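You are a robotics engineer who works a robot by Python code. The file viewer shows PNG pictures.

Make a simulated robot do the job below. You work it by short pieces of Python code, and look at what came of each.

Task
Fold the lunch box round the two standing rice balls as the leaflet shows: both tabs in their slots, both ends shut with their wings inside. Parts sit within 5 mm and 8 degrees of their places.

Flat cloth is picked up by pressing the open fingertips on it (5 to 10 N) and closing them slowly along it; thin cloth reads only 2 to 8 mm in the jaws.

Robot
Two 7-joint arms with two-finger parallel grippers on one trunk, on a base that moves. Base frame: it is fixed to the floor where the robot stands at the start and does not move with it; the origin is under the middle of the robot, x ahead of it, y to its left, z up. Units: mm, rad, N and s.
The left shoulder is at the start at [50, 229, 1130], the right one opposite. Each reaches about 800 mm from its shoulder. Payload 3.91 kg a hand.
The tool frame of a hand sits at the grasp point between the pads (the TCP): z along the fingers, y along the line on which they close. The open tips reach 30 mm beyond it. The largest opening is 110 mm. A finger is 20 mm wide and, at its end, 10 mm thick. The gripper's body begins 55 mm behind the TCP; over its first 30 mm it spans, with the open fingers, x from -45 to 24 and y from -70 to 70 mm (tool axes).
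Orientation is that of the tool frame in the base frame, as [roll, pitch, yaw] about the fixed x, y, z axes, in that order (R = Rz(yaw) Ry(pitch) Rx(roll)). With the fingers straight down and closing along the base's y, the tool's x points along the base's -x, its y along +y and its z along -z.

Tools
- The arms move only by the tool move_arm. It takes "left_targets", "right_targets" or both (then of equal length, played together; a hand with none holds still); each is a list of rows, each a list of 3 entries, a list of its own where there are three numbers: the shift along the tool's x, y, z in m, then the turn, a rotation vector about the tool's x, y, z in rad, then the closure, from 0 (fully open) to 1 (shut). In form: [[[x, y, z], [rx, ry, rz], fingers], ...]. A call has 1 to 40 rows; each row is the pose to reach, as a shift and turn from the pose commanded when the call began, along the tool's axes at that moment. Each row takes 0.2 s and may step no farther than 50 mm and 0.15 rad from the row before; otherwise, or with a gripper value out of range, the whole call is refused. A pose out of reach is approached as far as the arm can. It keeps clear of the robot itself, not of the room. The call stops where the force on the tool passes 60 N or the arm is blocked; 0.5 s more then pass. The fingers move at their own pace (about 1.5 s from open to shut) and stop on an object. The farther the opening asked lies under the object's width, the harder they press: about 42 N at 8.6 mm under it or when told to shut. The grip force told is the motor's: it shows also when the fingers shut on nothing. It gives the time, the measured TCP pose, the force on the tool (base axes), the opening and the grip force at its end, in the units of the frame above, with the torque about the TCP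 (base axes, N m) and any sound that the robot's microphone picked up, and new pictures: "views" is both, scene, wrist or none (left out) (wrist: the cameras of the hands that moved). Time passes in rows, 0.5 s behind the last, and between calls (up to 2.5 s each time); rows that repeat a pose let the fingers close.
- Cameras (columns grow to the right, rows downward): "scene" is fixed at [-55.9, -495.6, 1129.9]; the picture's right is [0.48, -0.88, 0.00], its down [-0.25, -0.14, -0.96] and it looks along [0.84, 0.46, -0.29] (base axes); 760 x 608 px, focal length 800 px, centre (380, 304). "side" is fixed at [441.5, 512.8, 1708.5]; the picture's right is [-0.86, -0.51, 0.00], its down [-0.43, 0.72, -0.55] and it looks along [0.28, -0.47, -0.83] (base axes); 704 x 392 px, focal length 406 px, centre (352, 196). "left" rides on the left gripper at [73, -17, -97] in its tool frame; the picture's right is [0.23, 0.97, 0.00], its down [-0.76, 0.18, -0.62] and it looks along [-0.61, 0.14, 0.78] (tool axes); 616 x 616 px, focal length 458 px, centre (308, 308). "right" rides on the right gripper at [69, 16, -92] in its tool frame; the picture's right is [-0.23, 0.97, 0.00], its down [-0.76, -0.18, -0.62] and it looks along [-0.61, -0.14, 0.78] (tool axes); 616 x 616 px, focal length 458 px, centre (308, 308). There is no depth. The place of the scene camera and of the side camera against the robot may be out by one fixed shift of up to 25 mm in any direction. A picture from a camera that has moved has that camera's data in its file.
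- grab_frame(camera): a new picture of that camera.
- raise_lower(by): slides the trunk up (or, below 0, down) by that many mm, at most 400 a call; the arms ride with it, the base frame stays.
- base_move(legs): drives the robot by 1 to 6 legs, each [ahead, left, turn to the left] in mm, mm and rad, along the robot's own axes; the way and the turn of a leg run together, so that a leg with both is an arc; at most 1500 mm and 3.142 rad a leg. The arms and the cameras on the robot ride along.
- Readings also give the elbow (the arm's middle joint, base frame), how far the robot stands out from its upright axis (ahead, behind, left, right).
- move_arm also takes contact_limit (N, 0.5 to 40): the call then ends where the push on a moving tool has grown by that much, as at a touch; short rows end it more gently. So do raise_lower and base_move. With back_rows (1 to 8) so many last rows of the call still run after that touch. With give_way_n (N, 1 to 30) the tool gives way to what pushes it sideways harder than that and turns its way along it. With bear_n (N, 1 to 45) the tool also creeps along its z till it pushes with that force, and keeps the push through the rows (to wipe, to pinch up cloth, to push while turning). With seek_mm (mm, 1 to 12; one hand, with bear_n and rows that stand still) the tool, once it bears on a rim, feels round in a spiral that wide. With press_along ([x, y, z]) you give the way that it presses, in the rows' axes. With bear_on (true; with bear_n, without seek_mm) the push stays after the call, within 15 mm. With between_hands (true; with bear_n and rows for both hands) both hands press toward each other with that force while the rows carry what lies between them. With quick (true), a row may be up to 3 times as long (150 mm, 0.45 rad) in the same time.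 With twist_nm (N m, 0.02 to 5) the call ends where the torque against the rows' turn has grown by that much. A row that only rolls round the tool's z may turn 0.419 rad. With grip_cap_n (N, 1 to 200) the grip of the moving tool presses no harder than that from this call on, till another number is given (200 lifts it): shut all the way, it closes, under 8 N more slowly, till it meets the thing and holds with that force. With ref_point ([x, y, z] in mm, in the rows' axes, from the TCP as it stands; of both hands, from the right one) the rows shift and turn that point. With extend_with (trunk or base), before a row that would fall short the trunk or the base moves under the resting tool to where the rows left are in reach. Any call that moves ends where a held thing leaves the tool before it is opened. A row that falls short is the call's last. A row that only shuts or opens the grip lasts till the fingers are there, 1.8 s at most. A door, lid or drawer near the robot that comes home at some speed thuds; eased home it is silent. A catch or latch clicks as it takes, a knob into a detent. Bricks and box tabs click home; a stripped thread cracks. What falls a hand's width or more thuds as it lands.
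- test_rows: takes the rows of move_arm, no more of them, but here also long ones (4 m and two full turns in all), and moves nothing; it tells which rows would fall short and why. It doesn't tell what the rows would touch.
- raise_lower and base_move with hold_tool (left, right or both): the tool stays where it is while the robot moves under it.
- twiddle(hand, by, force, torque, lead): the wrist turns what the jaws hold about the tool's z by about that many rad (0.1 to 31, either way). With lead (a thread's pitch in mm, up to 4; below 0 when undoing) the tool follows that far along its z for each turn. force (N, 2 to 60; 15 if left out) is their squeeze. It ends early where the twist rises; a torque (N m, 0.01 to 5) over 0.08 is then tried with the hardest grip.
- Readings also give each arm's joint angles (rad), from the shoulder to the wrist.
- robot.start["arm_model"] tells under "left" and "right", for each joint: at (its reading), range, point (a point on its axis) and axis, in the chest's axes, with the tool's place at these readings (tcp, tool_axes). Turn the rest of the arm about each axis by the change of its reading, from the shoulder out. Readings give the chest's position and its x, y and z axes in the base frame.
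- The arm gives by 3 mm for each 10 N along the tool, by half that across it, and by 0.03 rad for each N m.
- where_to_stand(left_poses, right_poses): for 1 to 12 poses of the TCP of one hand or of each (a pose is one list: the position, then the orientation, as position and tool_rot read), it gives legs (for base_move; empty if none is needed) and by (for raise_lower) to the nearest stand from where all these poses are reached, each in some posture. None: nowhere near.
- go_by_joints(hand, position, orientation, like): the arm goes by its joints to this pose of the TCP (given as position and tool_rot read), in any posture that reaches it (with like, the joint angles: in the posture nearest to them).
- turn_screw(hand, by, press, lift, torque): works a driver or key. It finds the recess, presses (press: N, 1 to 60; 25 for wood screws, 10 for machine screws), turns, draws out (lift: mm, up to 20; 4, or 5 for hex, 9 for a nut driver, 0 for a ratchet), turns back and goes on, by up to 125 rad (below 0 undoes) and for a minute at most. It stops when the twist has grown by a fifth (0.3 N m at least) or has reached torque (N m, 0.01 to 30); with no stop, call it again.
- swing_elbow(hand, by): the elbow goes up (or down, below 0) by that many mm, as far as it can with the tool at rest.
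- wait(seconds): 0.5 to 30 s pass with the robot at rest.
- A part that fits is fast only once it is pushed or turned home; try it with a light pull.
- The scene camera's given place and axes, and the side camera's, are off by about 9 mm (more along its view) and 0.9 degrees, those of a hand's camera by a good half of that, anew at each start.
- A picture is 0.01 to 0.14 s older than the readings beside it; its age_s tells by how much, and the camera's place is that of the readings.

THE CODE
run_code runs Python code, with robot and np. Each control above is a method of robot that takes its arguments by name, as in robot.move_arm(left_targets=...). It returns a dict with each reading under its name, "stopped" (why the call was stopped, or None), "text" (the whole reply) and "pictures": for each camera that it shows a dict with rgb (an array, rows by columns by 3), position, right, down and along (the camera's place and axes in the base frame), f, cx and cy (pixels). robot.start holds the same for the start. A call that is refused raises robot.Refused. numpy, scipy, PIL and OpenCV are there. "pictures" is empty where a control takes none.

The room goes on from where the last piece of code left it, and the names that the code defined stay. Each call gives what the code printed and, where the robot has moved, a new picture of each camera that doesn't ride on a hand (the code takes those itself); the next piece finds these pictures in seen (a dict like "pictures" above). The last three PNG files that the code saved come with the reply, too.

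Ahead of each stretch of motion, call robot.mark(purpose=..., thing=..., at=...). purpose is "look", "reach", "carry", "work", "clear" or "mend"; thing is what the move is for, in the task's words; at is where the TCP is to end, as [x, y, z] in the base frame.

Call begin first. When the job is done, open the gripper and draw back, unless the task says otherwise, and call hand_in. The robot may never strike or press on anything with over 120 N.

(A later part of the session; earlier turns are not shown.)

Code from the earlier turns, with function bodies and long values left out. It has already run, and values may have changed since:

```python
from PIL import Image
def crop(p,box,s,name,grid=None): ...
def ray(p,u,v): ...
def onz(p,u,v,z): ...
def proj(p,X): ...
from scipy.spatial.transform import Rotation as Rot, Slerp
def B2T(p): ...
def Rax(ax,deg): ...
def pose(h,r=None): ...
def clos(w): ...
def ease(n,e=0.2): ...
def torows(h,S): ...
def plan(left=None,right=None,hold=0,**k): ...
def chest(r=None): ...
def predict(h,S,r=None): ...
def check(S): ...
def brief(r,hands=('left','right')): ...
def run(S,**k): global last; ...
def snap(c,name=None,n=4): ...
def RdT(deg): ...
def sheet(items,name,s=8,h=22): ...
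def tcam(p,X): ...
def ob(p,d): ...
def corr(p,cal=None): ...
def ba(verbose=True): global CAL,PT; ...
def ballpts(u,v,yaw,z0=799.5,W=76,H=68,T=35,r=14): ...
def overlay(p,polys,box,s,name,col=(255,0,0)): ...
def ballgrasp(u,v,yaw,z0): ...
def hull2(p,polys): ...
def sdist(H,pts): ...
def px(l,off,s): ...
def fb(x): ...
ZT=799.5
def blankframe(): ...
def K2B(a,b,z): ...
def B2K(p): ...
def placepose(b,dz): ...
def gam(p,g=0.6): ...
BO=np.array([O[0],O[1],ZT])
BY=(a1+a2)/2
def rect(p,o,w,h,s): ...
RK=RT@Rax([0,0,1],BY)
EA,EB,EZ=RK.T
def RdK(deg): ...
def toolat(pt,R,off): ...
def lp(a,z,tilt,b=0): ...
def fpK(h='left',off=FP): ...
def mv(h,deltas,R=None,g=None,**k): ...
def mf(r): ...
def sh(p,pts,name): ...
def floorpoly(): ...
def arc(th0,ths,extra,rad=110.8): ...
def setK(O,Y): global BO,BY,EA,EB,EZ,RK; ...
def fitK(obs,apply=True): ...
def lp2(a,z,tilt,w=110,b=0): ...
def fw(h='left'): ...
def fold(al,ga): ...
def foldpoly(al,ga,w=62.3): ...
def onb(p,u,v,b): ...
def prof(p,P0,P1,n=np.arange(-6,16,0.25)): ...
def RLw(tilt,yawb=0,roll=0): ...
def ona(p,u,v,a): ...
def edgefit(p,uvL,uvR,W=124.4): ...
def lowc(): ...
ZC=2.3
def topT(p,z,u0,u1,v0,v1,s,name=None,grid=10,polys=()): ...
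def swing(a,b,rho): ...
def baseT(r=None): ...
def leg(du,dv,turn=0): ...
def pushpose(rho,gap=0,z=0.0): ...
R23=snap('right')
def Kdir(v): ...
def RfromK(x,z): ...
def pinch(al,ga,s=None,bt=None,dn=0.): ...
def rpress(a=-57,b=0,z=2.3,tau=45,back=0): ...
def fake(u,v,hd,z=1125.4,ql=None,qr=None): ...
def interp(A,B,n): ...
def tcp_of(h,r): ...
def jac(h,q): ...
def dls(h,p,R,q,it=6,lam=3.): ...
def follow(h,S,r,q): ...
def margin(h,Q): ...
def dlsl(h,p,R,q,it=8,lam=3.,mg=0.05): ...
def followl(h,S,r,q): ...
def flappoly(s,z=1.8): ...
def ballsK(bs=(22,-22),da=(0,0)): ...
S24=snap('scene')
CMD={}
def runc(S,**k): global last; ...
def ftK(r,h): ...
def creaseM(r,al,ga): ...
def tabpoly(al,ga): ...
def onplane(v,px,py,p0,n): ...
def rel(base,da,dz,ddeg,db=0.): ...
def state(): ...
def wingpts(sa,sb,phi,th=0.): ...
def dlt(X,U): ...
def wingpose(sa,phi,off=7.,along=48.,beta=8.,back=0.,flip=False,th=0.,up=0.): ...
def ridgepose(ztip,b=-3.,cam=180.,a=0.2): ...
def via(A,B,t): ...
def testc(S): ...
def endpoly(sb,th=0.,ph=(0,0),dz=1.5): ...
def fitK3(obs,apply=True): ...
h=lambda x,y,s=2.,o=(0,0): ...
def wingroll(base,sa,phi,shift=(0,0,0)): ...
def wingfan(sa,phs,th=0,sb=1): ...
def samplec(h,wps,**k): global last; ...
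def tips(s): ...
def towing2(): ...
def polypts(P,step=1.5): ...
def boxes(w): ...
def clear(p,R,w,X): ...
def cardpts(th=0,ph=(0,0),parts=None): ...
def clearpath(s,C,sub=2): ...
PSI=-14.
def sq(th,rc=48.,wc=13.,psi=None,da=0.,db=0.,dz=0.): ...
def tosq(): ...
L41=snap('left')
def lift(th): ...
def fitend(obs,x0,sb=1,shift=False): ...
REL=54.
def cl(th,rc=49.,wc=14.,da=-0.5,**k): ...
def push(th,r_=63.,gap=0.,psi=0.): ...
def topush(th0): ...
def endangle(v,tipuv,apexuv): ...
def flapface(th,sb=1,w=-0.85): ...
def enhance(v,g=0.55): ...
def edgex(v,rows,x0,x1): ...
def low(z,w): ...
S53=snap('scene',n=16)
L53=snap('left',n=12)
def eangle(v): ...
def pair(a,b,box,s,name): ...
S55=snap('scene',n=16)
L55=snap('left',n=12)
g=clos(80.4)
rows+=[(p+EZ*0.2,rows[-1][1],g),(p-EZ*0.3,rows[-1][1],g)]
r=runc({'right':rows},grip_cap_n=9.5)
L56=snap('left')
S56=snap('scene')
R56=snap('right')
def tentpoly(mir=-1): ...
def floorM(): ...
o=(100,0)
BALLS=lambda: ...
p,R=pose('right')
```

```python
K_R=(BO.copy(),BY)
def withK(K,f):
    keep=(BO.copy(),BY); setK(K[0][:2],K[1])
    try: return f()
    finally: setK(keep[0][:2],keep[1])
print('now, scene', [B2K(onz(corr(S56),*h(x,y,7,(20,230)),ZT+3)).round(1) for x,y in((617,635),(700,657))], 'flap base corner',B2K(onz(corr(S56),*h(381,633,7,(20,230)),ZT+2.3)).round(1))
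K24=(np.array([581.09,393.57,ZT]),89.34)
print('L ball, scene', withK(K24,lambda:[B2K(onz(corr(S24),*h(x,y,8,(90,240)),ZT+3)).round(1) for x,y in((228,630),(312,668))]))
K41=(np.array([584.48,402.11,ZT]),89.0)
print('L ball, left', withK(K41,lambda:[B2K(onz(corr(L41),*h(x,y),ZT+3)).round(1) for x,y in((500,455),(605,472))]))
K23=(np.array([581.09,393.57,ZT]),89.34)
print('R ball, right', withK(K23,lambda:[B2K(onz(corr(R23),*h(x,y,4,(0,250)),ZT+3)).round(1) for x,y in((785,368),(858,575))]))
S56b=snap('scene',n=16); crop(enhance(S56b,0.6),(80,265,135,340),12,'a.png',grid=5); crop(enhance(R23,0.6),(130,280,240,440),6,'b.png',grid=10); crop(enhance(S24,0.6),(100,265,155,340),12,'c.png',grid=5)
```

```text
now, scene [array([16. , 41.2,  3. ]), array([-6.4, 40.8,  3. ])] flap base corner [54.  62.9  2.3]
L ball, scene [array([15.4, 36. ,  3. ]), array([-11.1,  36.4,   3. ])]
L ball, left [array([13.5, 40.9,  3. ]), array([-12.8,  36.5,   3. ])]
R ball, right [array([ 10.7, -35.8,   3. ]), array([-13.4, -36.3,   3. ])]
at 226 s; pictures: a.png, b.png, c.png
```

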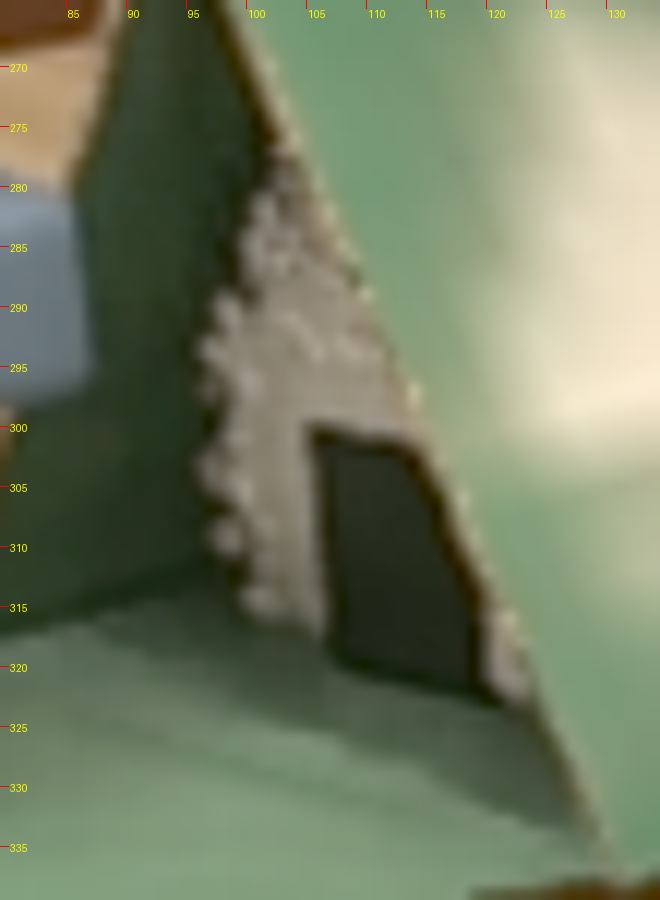

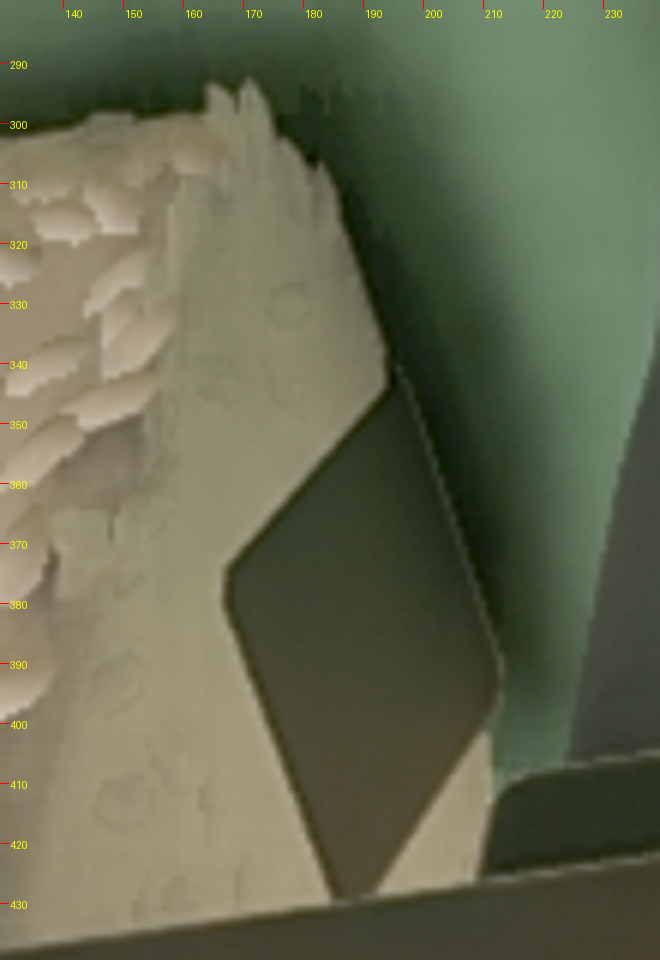

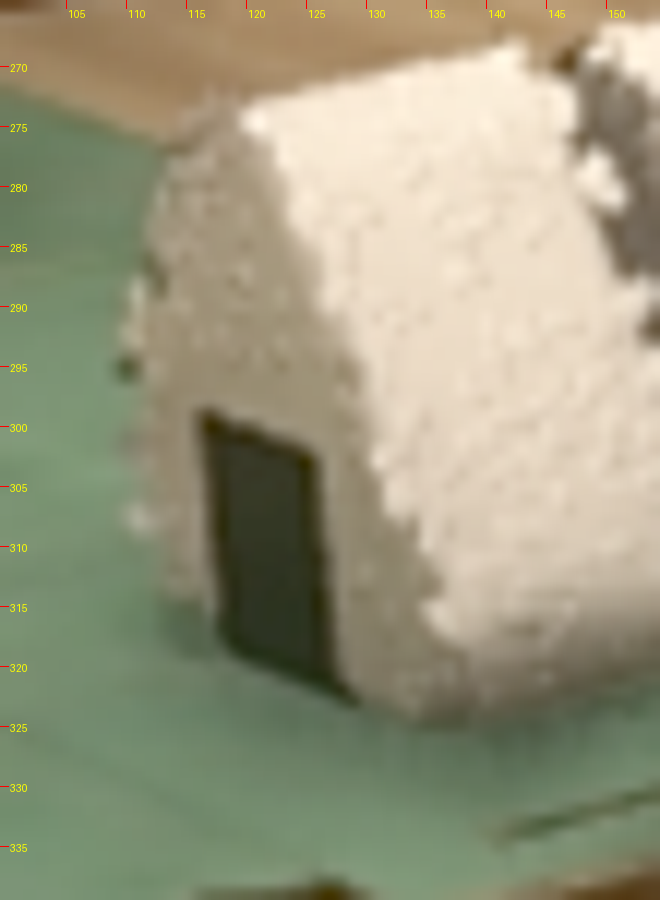

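```python
p,R=CMD['right']; pm,Rm=pose('right')
Rn=RdK(-90); print((Rn.T@RK).round(2))
pn=toolat(K2B(0,-6,28.5),Rn,[0,0,30])
rowsR=[(p+EZ*4,R,clos(88)),(pn+EZ*2,via((p,R),(pn,Rn),0.5)[1],clos(90)),(pn,Rn,clos(90))]
pl,Rl=CMD['left']; rowsL=[(pl,Rl,clos(50))]*3
robot.mark(purpose='mend',thing='lunch box (take it square again)',at=pn.tolist())
r=runc({'right':rowsR,'left':rowsL})
L57=snap('left',n=8); S57=snap('scene',n=12); R57=snap('right')
overlay(enhance(L57,0.7),tentpoly()+endpoly(1)+floorM()+BALLS()[:2],(100,0,500,400),2.6,'a.png'); crop(enhance(L57,0.6),(200,150,400,350),5,'b.png',grid=10); overlay(R57,tentpoly()+floorM(),(40,0,460,300),2.6,'c.png')
```

```text
[[ 0. -1.  0.]
 [-1. -0.  0.]
 [ 0.  0. -1.]]
t 227.3 stopped None | sound: []
right T [581.1  402.62 857.1 ] rpy [3.141, 0.01, -0.1] F_T [ 0.63 -0.04  0.4 ] tq [0.01, -0.01, -0.04] w 90.2 g 0.1 elbowT [ 580.  115. 1119.] q [1.573, 0.283, -1.838, 1.18, -1.456, 1.326, 1.482]
left T [471.97 404.04 852.9 ] rpy [1.87, -1.567, 1.003] F_T [0.75 0.3  0.2 ] tq [-0.02, 0.03, 0.01] w 49.8 g 0.0 elbowT [  85.  566. 1015.] q [1.196, 0.55, -2.049, 1.813, -1.061, -0.869, -0.846]
right meas-cmd K [-0.5  0.5 -0.9] rot deg [0.6 0.  0.1]
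left meas-cmd K [ 0.5 -0.7 -1.5] rot deg [0.1 0.2 0.2]
at 227 s; pictures: scene, side, a.png, b.png, c.png
```

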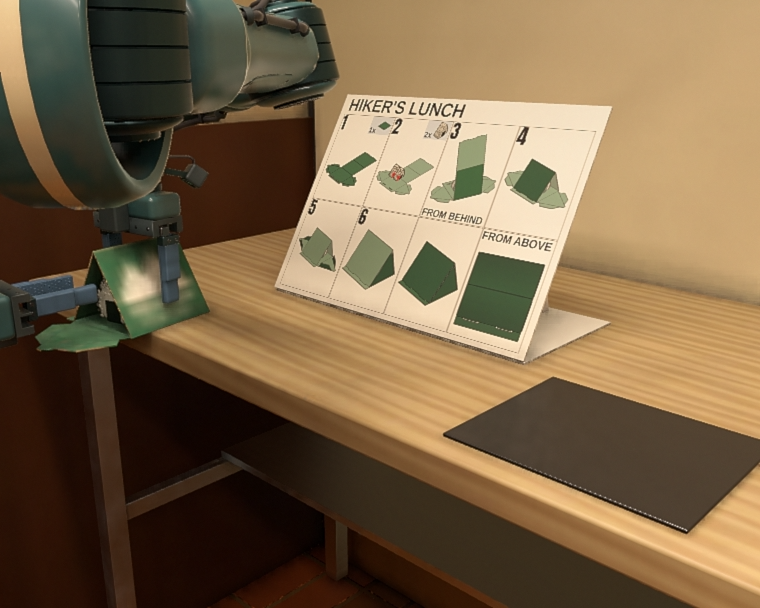

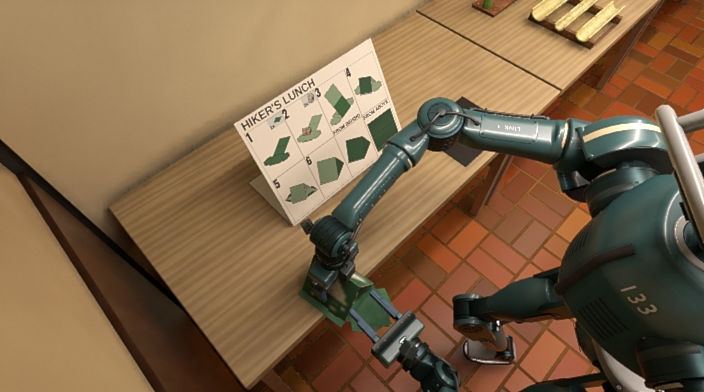

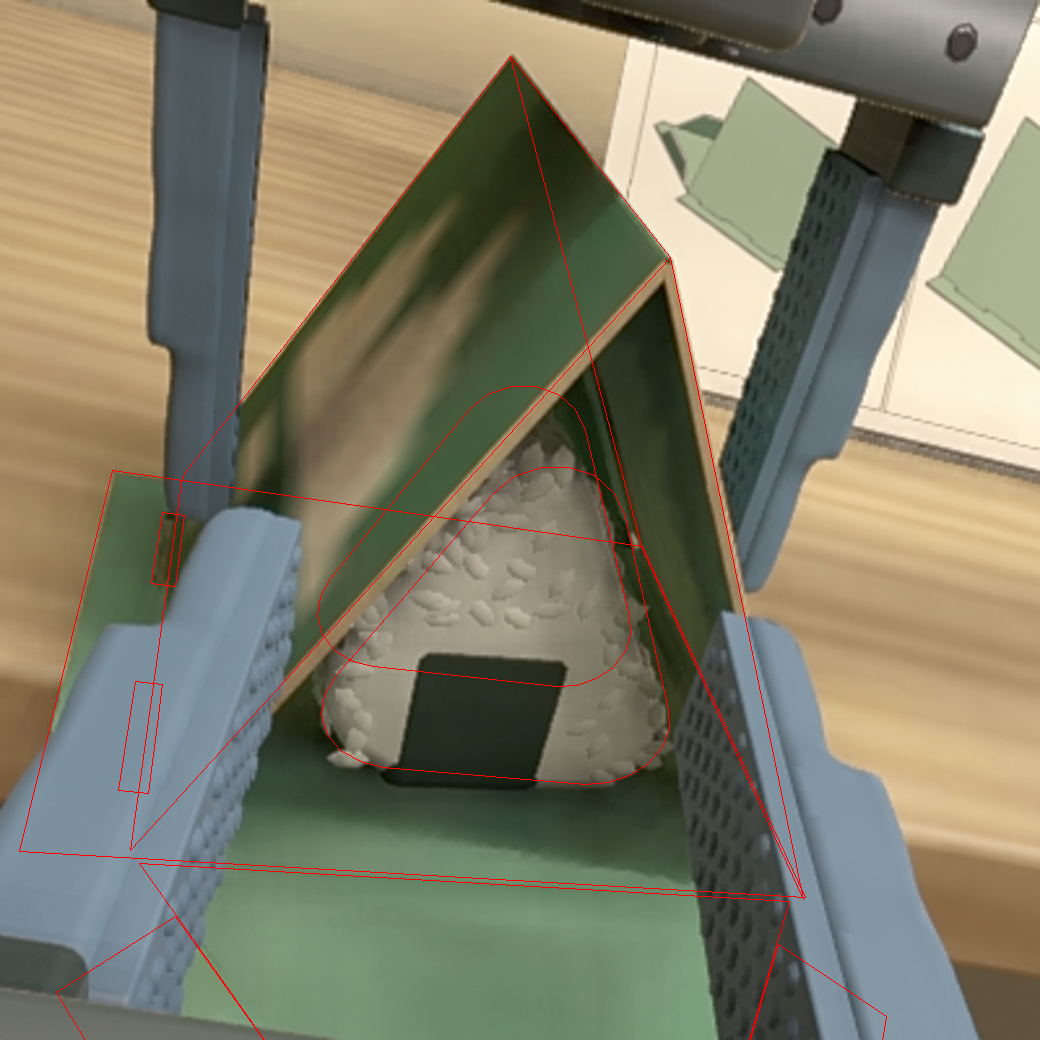

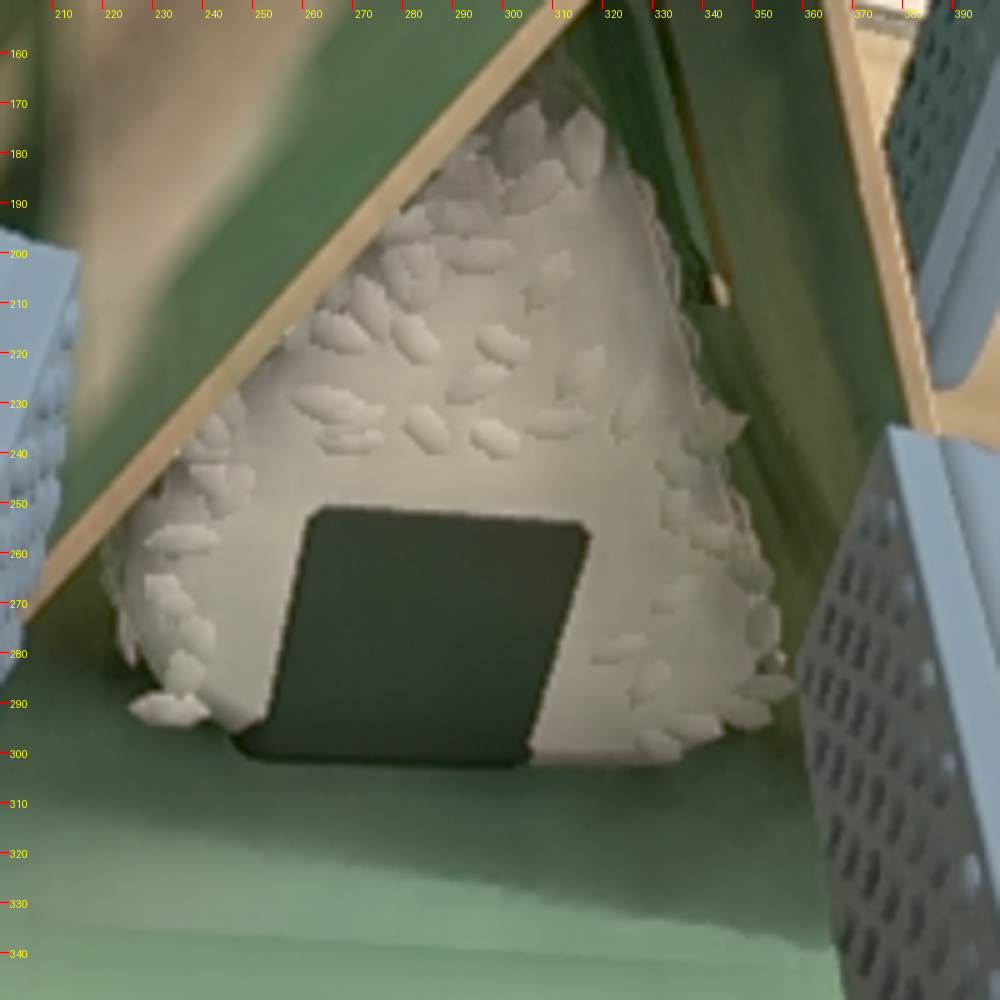

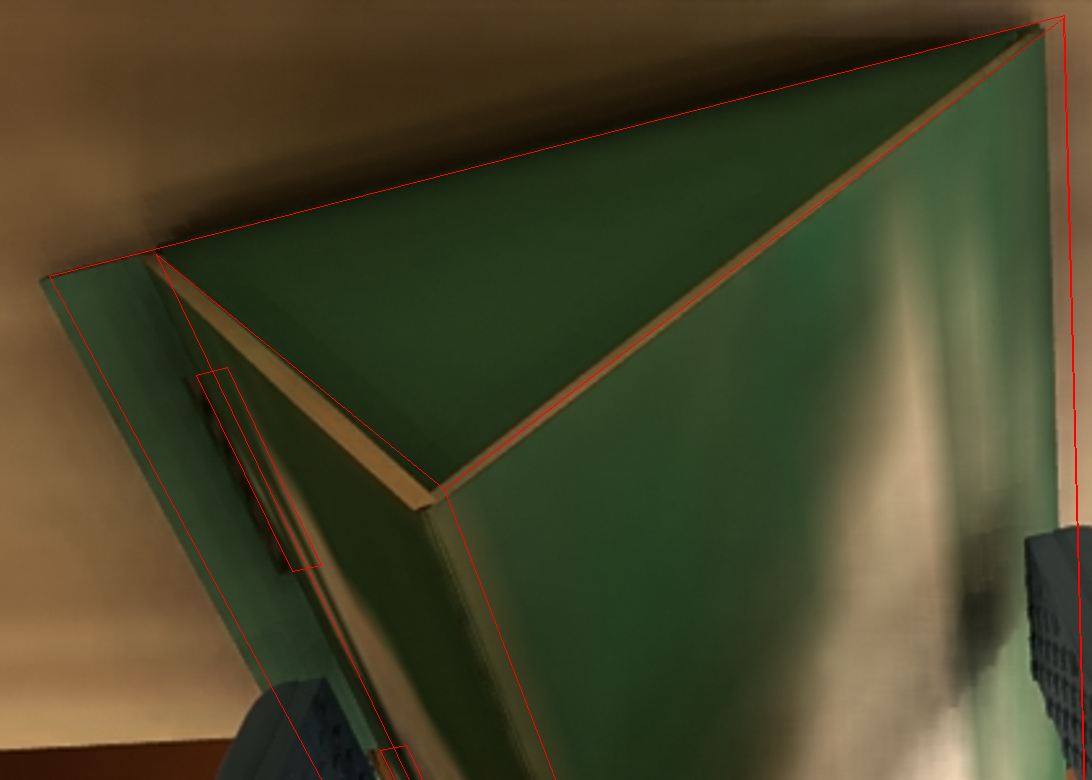

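```python
def triK(*obs):
    A=np.zeros((3,3)); b=np.zeros(3); rs=[]
    for K,v,uv in obs:
        o,d=ray(corr(v),*uv); o,d=withK(K,lambda:(B2K(o),d@RK)); d=d/np.linalg.norm(d); M=np.eye(3)-np.outer(d,d); A+=M; b+=M@o; rs.append((o,M))
    X=np.linalg.solve(A,b); return X.round(1),[round(float(np.linalg.norm(M@(X-o))),1) for o,M in rs]
print('R ball nori top-left',triK((K_R,L57,(261.5,251)),(K_R,S56b,(105.2,299.5))))
print('R ball nori bottom-left',triK((K_R,L57,(251,301)),(K_R,S56b,(107.5,319.5))))
print('L ball nori top-left',triK((K41,L41,(261.3,169)),(K24,S24,(115.8,298.5))))
print('L ball nori top-right',triK((K41,L41,(312,180)),(K24,S24,(126,302.3))))
print('L ball nori bottom-left',triK((K41,L41,(251,227)),(K24,S24,(118,318.5))))
for uv in [(251,301),(304,302.7),(330,302.5)]: print('R foot',B2K(onz(corr(L57),*uv,ZT+2.6)).round(1))
for uv in [(251,227),(301,236),(322,239)]: print('L foot',withK(K41,lambda:B2K(onz(corr(L41),*uv,ZT+2.6)).round(1)))
print('hinge',[B2K(onz(corr(L57),*uv,ZT+2.3)).round(1) for uv in [(210,335),(360,343)]])
print('R ball before', withK(K23,lambda:[B2K(onz(corr(R23),*uv,ZT+2.6)).round(1) for uv in((196,341),(213,392))]))
```

```text
R ball nori top-left (array([14.4, 42.6, 30.6]), [0.2, 0.2])
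R ball nori bottom-left (array([14.4, 42.6,  4.4]), [0.3, 0.3])
L ball nori top-left (array([12.9, 37.4, 30.2]), [0.3, 0.3])
L ball nori top-right (array([-11.5,  37.1,  30.4]), [0.3, 0.3])
L ball nori bottom-left (array([12.9, 37.4,  2.9]), [0.7, 0.7])
R foot [14.1 40.8  2.6]
R foot [-10.7  38.9   2.6]
R foot [-23.8  37.1   2.6]
L foot [12.8 38.9  2.6]
L foot [-12.4  36.4   2.6]
L foot [-23.6  33.8   2.6]
hinge [array([32. , 63.8,  2.3]), array([-32.2,  63.4,   2.3])]
R ball before [array([ 10.7, -35.7,   2.6]), array([-13. , -35.8,   2.6])]
at 227 s; pictures: none, as the robot has not moved
```

```python
print(PSI,REL,ZC)
vl=snap('left','l.png'); vs=snap('scene','s.png'); vr=snap('right','r.png')
```

```text
-14.0 54.0 2.3
at 227 s; pictures: l.png, s.png, r.png
```

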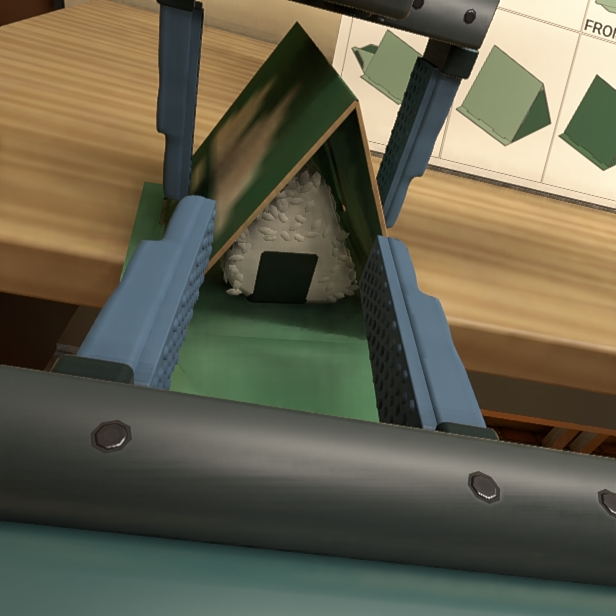

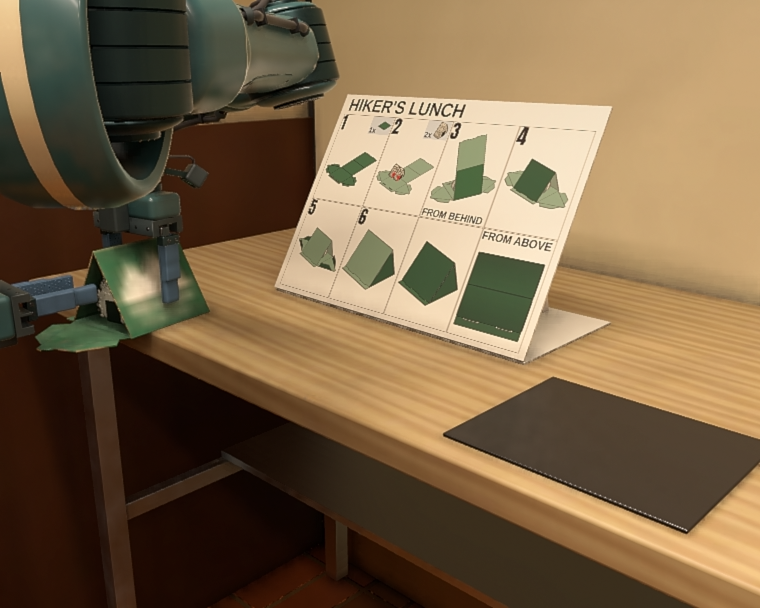

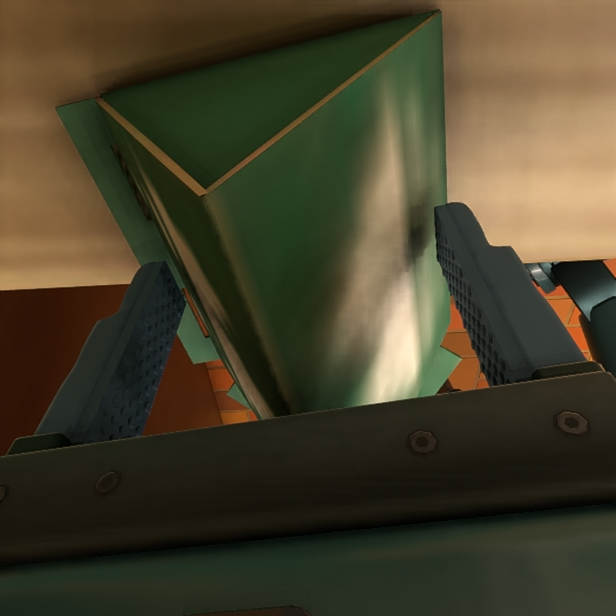

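```python
polys=tentpoly()+floorM()+endpoly(1)
overlay(enhance(vl,0.7),polys,(140,80,420,400),3,'o1.png')
overlay(enhance(vl,0.6),[ballsK((21.5,),(2,))[1]] ,(200,150,380,330),5,'o2.png')
crop(enhance(vs,0.6),(30,230,220,360),5,'o3.png',grid=10)
print(K_R, BO, BY)
for P in ballsK((21.5,),(2,)): print(B2K(P[0]),B2K(P[10]))
```

```text
(array([575.62, 402.33, 799.5 ]), np.float64(98.70996339776683)) [575.62 402.33 799.5 ] 98.70996339776683
[20.5  6.   2.3] [ 2.   6.  61.3]
[20.5 37.   2.3] [ 2.  37.  61.3]
at 227 s; pictures: o1.png, o2.png, o3.png
```

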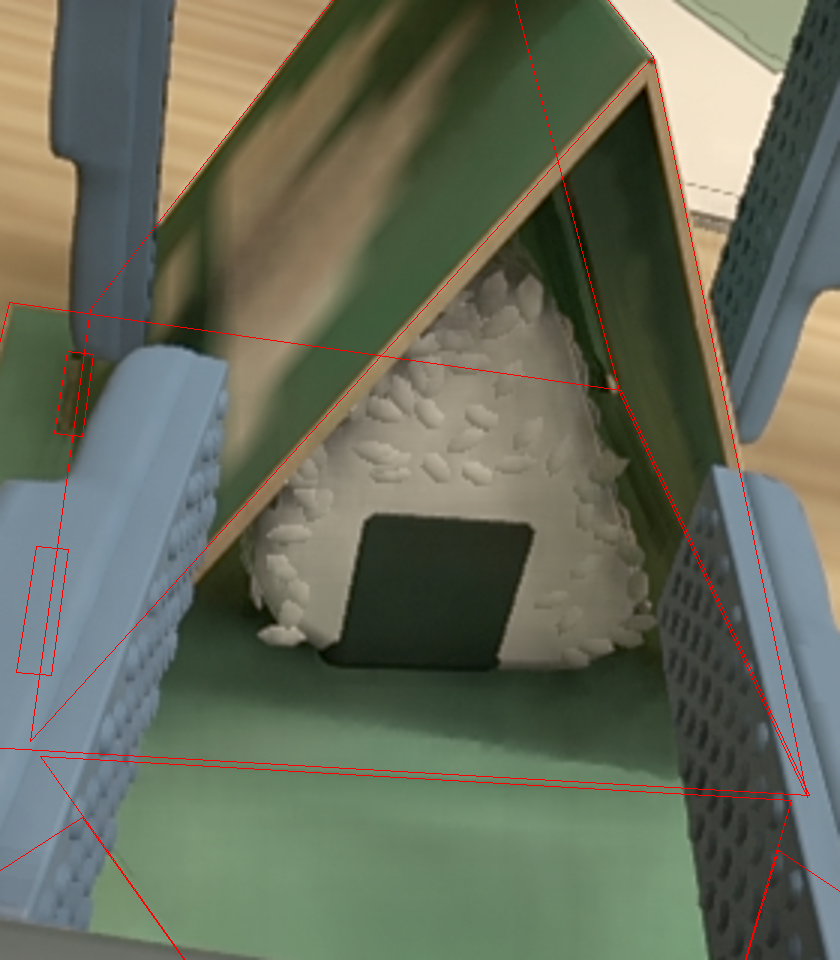

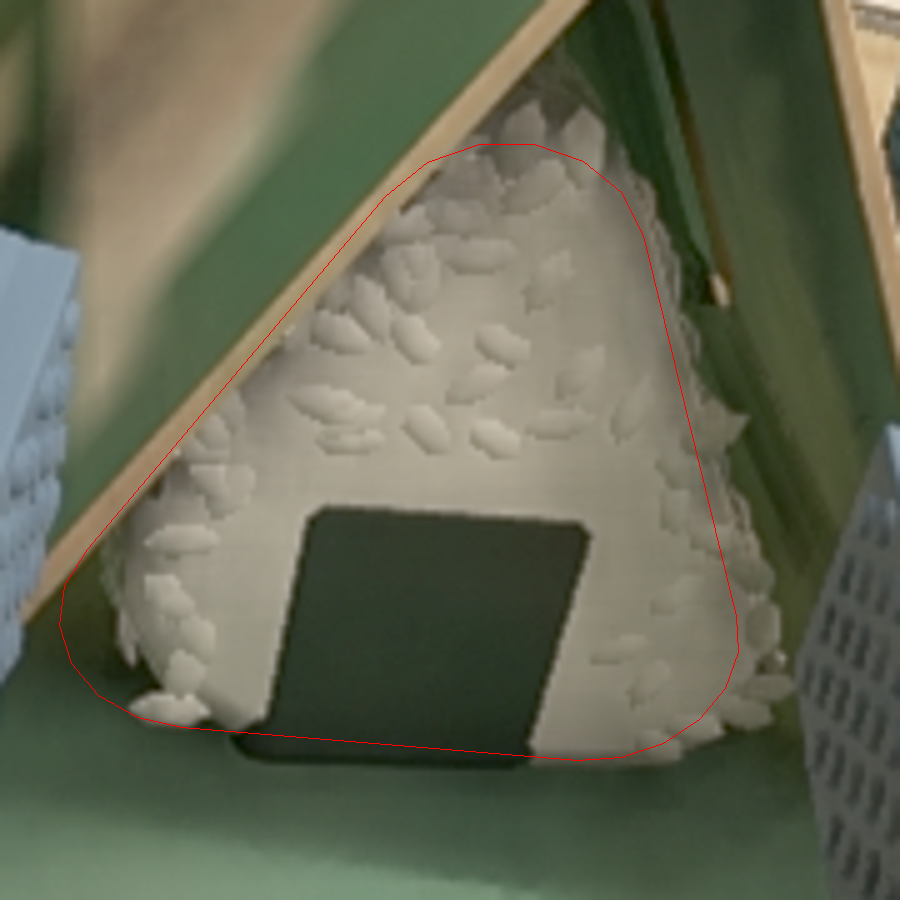

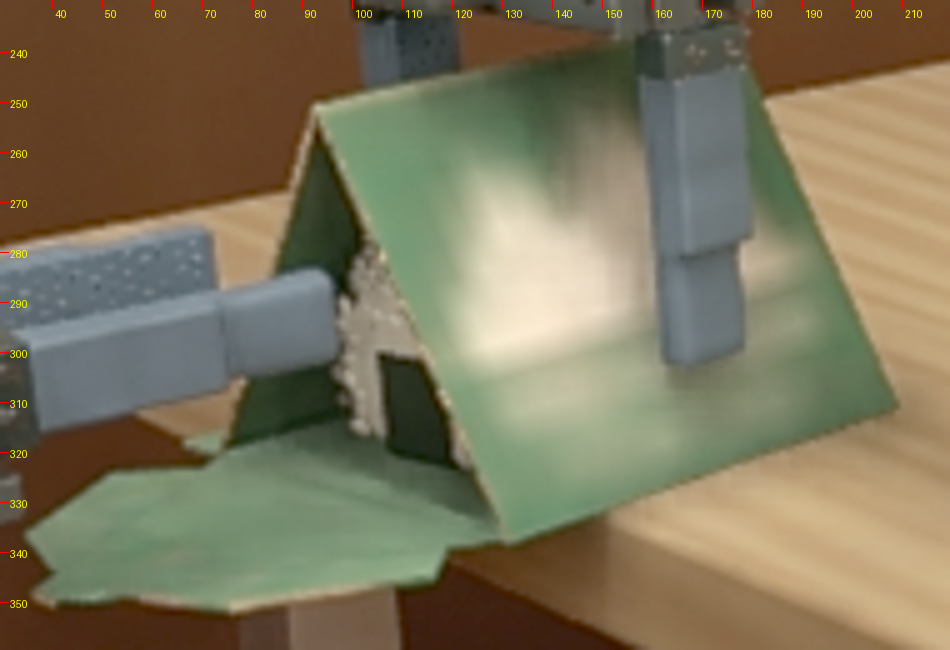

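```python
def nudge(b,z=24.5,psi=25.,a=1.5):
    s_=np.radians(psi); R=RfromK([0,-np.sin(s_),np.cos(s_)],[0,-np.cos(s_),-np.sin(s_)])
    return toolat(K2B(a,b,z),R,[10,0,30]),R
N1=nudge(64,z=31); N2=nudge(46); N3=nudge(36.6)
sL=samplec('left',[(N1[0],N1[1],clos(18)),(N2[0],N2[1],clos(18))],n=8,e=0.15)
sL=[(p,R,clos(w)) for (p,R,g),w in zip(sL,[36,22,18,18,18,18,18,18])]
sL+=[(N2[0]+(N3[0]-N2[0])*t,N3[1],clos(18)) for t in (0.3,0.6,0.85,1.0)]
print(tips(sL)); 
C=cardpts(); clearpath(sL,C)
sR=[(CMD['right'][0],CMD['right'][1],clos(80))]*len(sL)
testc({'left':sL,'right':sR})
print(B2K(CMD['right'][0]),B2K(pose('right')[0]), (pose('right')[1].T@RK).round(3))
# nori check
def nori(b,a=2.,yaw=0,w=13.,z0=3.,z1=28.):
    c,s=np.cos(np.radians(yaw)),np.sin(np.radians(yaw)); return [K2B(a+x*c,b+x*s,z) for x,z in((-w,z0),(w,z0),(w,z1),(-w,z1))]
overlay(enhance(vl,0.6),[nori(37.5),nori(41)],(230,230,340,320),8,'o2.png')
```

```text
solution.py:74: UserWarning: Gimbal lock detected. Setting third angle to zero since it is not possible to uniquely determine all angles.
[[11, 73, 53], [9, 73, 50], [7, 72, 45], [5, 71, 40], [4, 71, 33], [2, 69, 27], [1, 64, 20], [1, 50, 15], [2, 47, 15], [1, 45, 15], [2, 42, 15], [1, 41, 15]]
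flap [16, 19, 21, 22, 21, 15, 9, 7, 8, 8, 8, 8]
w- [28, 30, 32, 33, 32, 27, 22, 12, 10, 9, 8, 8]
w+ [25, 28, 30, 31, 29, 25, 21, 12, 10, 9, 8, 8]
tent [7, 7, 5, 5, 8, 12, 10, 4, 4, 4, 4, 4]
test: every row is in reach [12, 12]
[-0.  -6.  58.5] [-0.54 -5.47 57.6 ] [[ 0.   -1.   -0.01]
 [-1.   -0.    0.  ]
 [-0.    0.01 -1.  ]]
at 227 s; pictures: scene, side, o2.png
```

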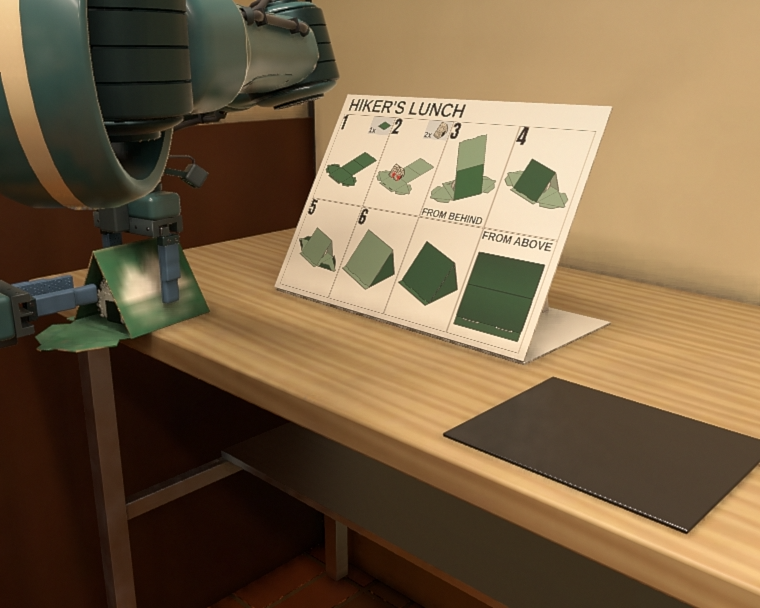

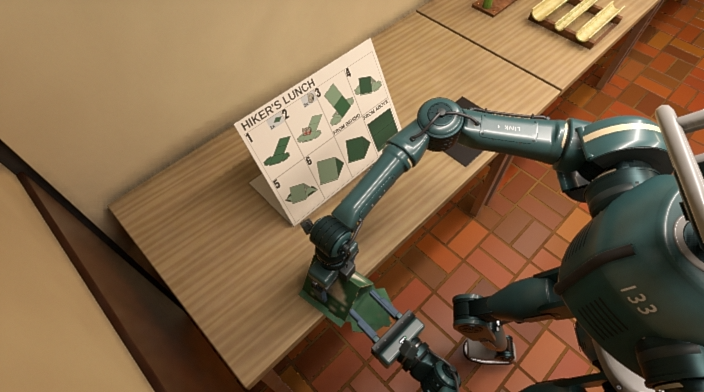

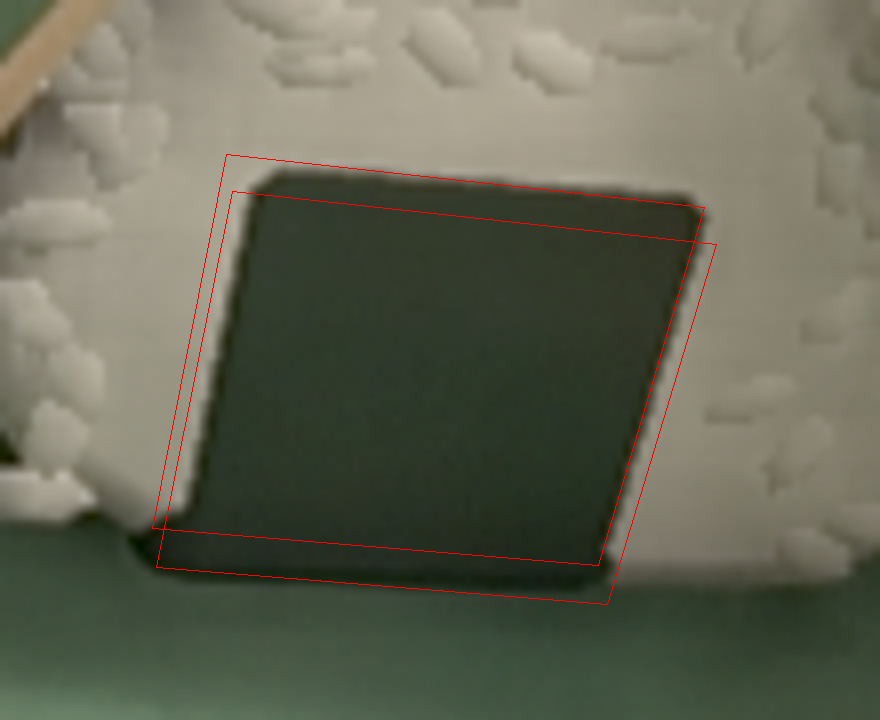

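```python
robot.mark(purpose='mend',thing='rice ball that slid',at=N3[0].round().tolist())
r=runc({'left':sL+[sL[-1]],'right':sR+[sR[-1]]})
print(mf(r))
p,R=pose('left'); print('edge',B2K(p+R@np.array([10,0,30])))
vl2=snap('left'); vs2=snap('scene'); vr2=snap('right')
overlay(enhance(vl2,0.6),tentpoly()+floorM()+[nori(37.5)],(130,60,480,410),2.6,'o1.png')
overlay(enhance(vs2,0.6),tentpoly()+[nori(37.5)],(30,230,220,360),5,'o3.png')
overlay(enhance(vr2,0.6),tentpoly()+floorM(),(0,0,616,450),1.5,'o2.png')
```

```text
t 230.4 stopped None | sound: []
left T [509.96 394.14 826.  ] rpy [-3.141, -1.13, -0.1] F_T [ 0.72  0.81 -0.7 ] tq [0.02, -0.03, 0.02] w 18.5 g 0.1 elbowT [ 153.  547. 1055.] q [1.368, 0.344, -2.079, 1.799, -0.175, -0.887, -1.267]
right T [581.17 402.74 856.7 ] rpy [3.141, 0.01, -0.1] F_T [0.09 1.26 0.4 ] tq [0.01, 0.02, 0.0] w 81.6 g 10.1 elbowT [ 582.  111. 1122.] q [1.567, 0.281, -1.84, 1.176, -1.459, 1.323, 1.482]
left meas-cmd K [ 0.3 -1.9 -1.6] rot deg [ 0.3 -0.   0.1]
right meas-cmd K [-0.4  0.4 -1.3] rot deg [0.6 0.  0.1]
{}
edge [ 1.9  34.74 22.74]
at 230 s; pictures: scene, side, o1.png, o3.png, o2.png
```

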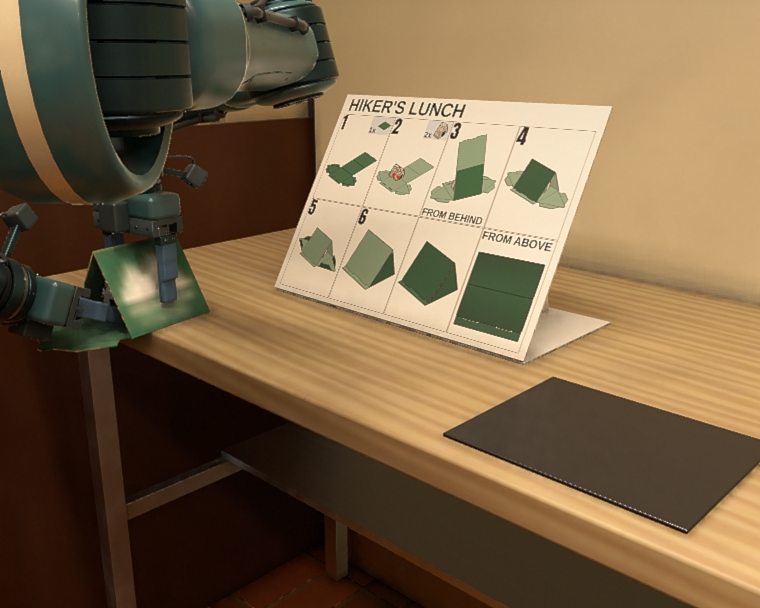

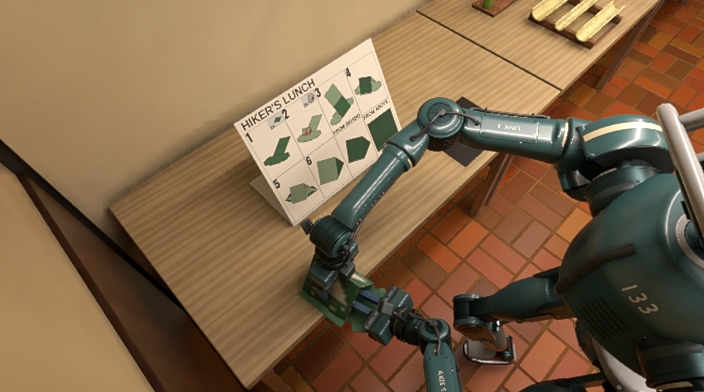

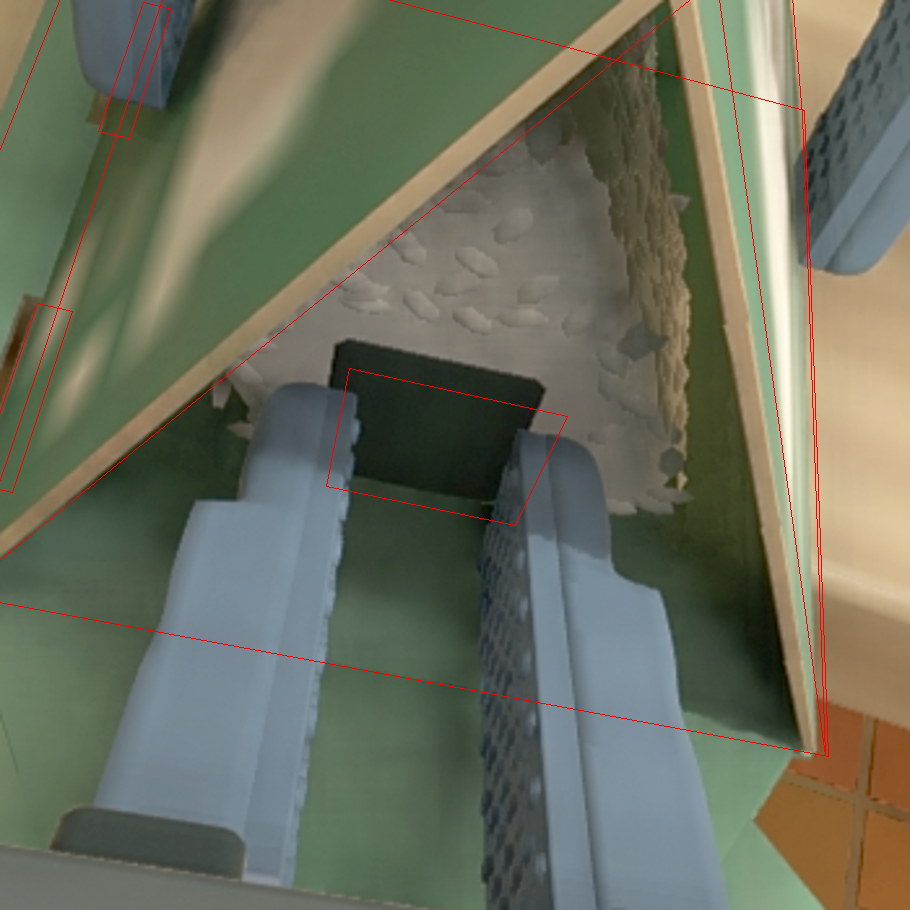

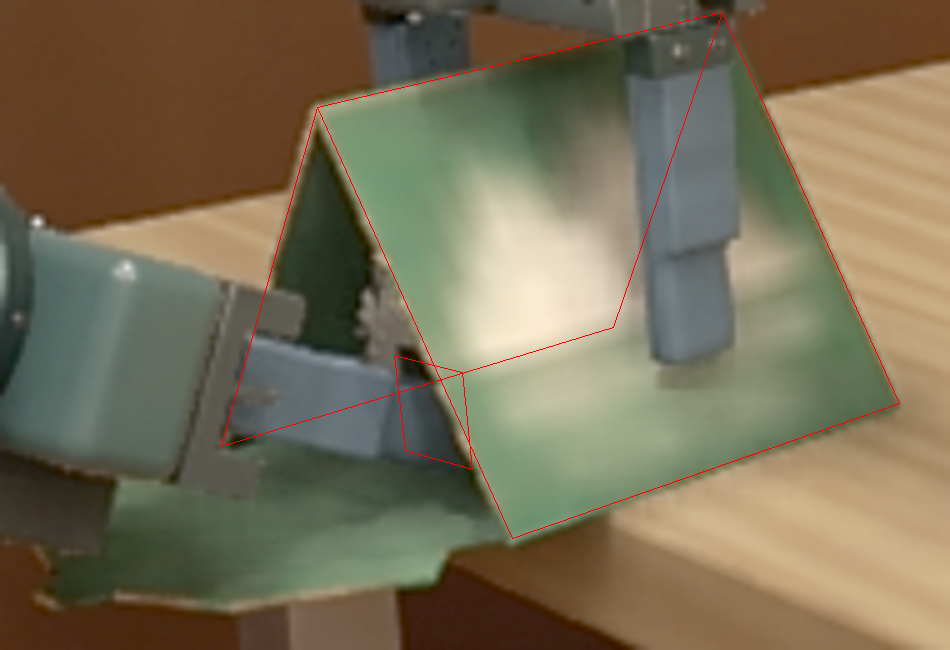

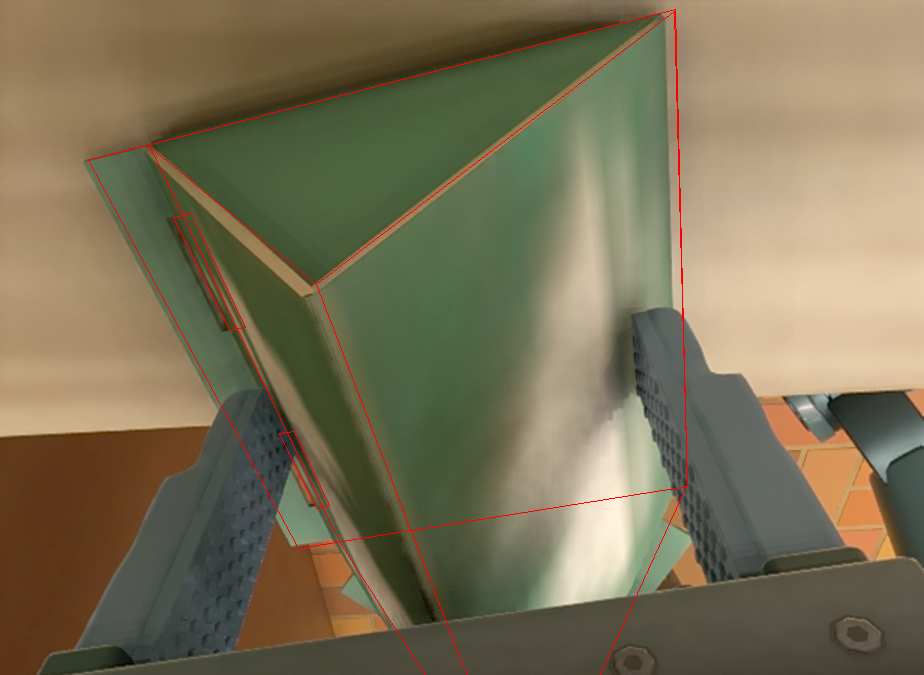

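```python
import cv2
def track(v0,v1,P,w=14,sr=14):
    uv0=proj(corr(v0),K2B(*P)[None])[0]; uv1=proj(corr(v1),K2B(*P)[None])[0]
    g0=cv2.copyMakeBorder(v0['rgb'],40,40,40,40,cv2.BORDER_REPLICATE); g1=cv2.copyMakeBorder(v1['rgb'],40,40,40,40,cv2.BORDER_REPLICATE)
    x,y=np.round(uv0).astype(int)+40
    T=g0[y-w:y+w+1,x-w:x+w+1]; S=g1[y-w-sr:y+w+sr+1,x-w-sr:x+w+sr+1]
    M=cv2.matchTemplate(S,T,cv2.TM_CCOEFF_NORMED); j,i=np.unravel_index(M.argmax(),M.shape)
    f=lambda a,b,c:0.5*(a-c)/(a-2*b+c)
    d=np.array([i-sr+f(M[j,i-1],M[j,i],M[j,i+1]),j-sr+f(M[j-1,i],M[j,i],M[j+1,i])])
    X=B2K(onz(corr(v1),*(uv0+d),ZT+P[2])); print(P,'px',d.round(2),'score',M.max().round(3),'moved',(X-P).round(2)); return uv0+d
for P in [(0,-62.4,99.3),(-56,-62.4,2),(69.9,-62.7,2.3)]: track(vr,vr2,P,w=10)
for P in [(0,62.4,99.3),(-56,-62.4,2),(-56,62.4,2)]: track(vs,vs2,P,w=6,sr=4)
overlay(enhance(vl2,0.6),tentpoly()+floorM()+endpoly(1),(0,0,616,616),1.5,'o1.png')
```

```text
(0, -62.4, 99.3) px [2.03 1.61] score 0.969 moved [-0.21  0.05 -0.  ]
(-56, -62.4, 2) px [ 1.33 -0.07] score 0.979 moved [-0.17 -0.06  0.  ]
(69.9, -62.7, 2.3) px [ 0.61 -0.01] score 0.988 moved [-0.3  -0.13 -0.  ]
(0, 62.4, 99.3) px [0.01 0.11] score 0.985 moved [-0.46  0.33 -0.  ]
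(-56, -62.4, 2) px [ 0.12 -0.14] score 0.995 moved [ 0.33 -0.52  0.  ]
(-56, 62.4, 2) px [ 0.57 -0.06] score 0.966 moved [-0.39 -0.51  0.  ]
at 230 s; pictures: o1.png
```

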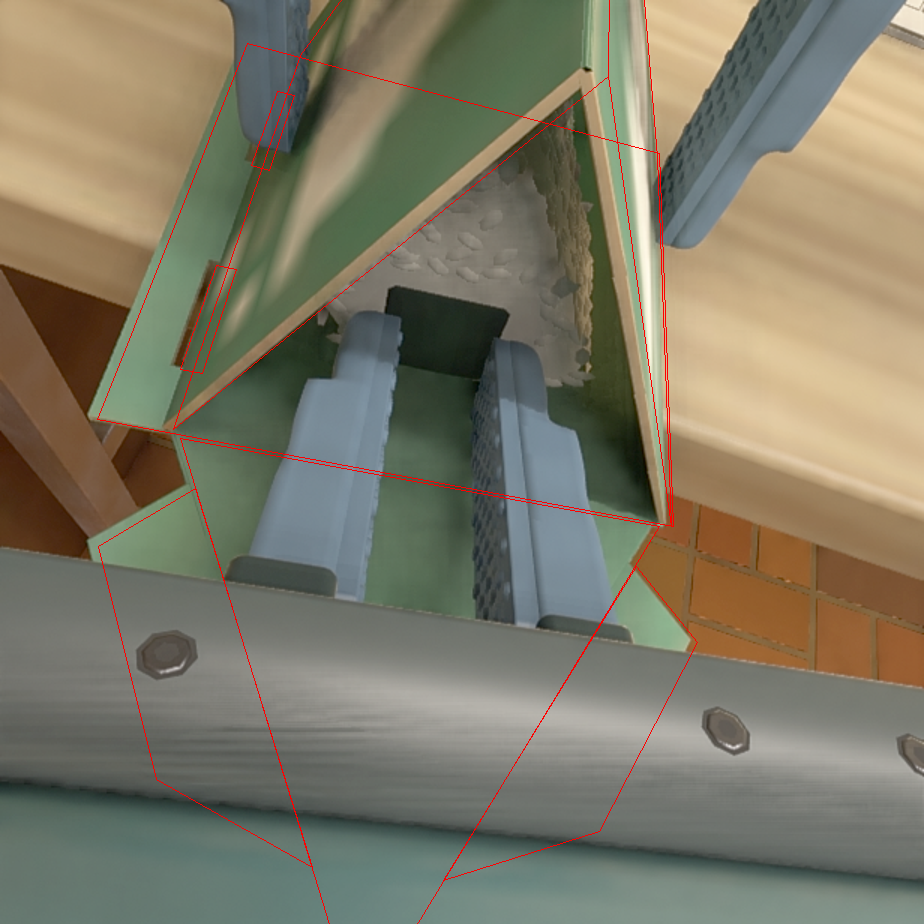

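```python
sh=B2T(K2B(0.5,0,0)); setK(sh[:2],BY); K_R=(BO.copy(),BY); print(K_R)
p,R=CMD['left']; pre=wingpose(-1,0,back=50); W=wingpose(-1,0,up=-0.3)
w1=(toolat(K2B(1,80,30),R,[0,0,30]),R,clos(18)); Rm=via(w1,pre,0.75)[1]
s=samplec('left',[w1,(toolat(K2B(-24,146,30),Rm,[0,0,30]),Rm,clos(18)),(pre[0],pre[1],clos(18))],step=24,rstep=0.14,e=0.12)
print(tips(s)); clearpath(s,cardpts()); testc({'left':s})
print('rot steps',[round(float(Rot.from_matrix(a[1].T@b[1]).magnitude()),3) for a,b in zip([(p,R)]+s[:-1],s)])
sW1=s
```

```text
(array([575.54, 402.82, 799.5 ]), np.float64(98.70996339776683))
[[1, 52, 20], [1, 71, 28], [0, 85, 31], [-1, 96, 32], [-3, 106, 33], [-6, 115, 33], [-9, 123, 34], [-12, 130, 34], [-15, 136, 33], [-18, 141, 33], [-21, 144, 32], [-24, 146, 30], [-26, 147, 26], [-29, 148, 16], [-31, 149, 7], [-32, 149, 2]]
flap [11, 17, 18, 17, 16, 14, 13, 14, 14, 15, 15, 15, 13, 12, 13, 16]
w- [17, 28, 25, 20, 17, 14, 13, 12, 12, 13, 14, 14, 12, 11, 12, 14]
w+ [17, 27, 26, 26, 28, 30, 30, 30, 31, 32, 33, 34, 33, 33, 34, 35]
tent [9, 13, 21, 31, 41, 50, 59, 66, 71, 75, 79, 81, 82, 82, 82, 82]
test: every row is in reach [16]
rot steps [0.0, 0.0, 0.065, 0.136, 0.136, 0.136, 0.136, 0.136, 0.136, 0.136, 0.136, 0.136, 0.136, 0.136, 0.113, 0.06]
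at 230 s; pictures: scene, side
```

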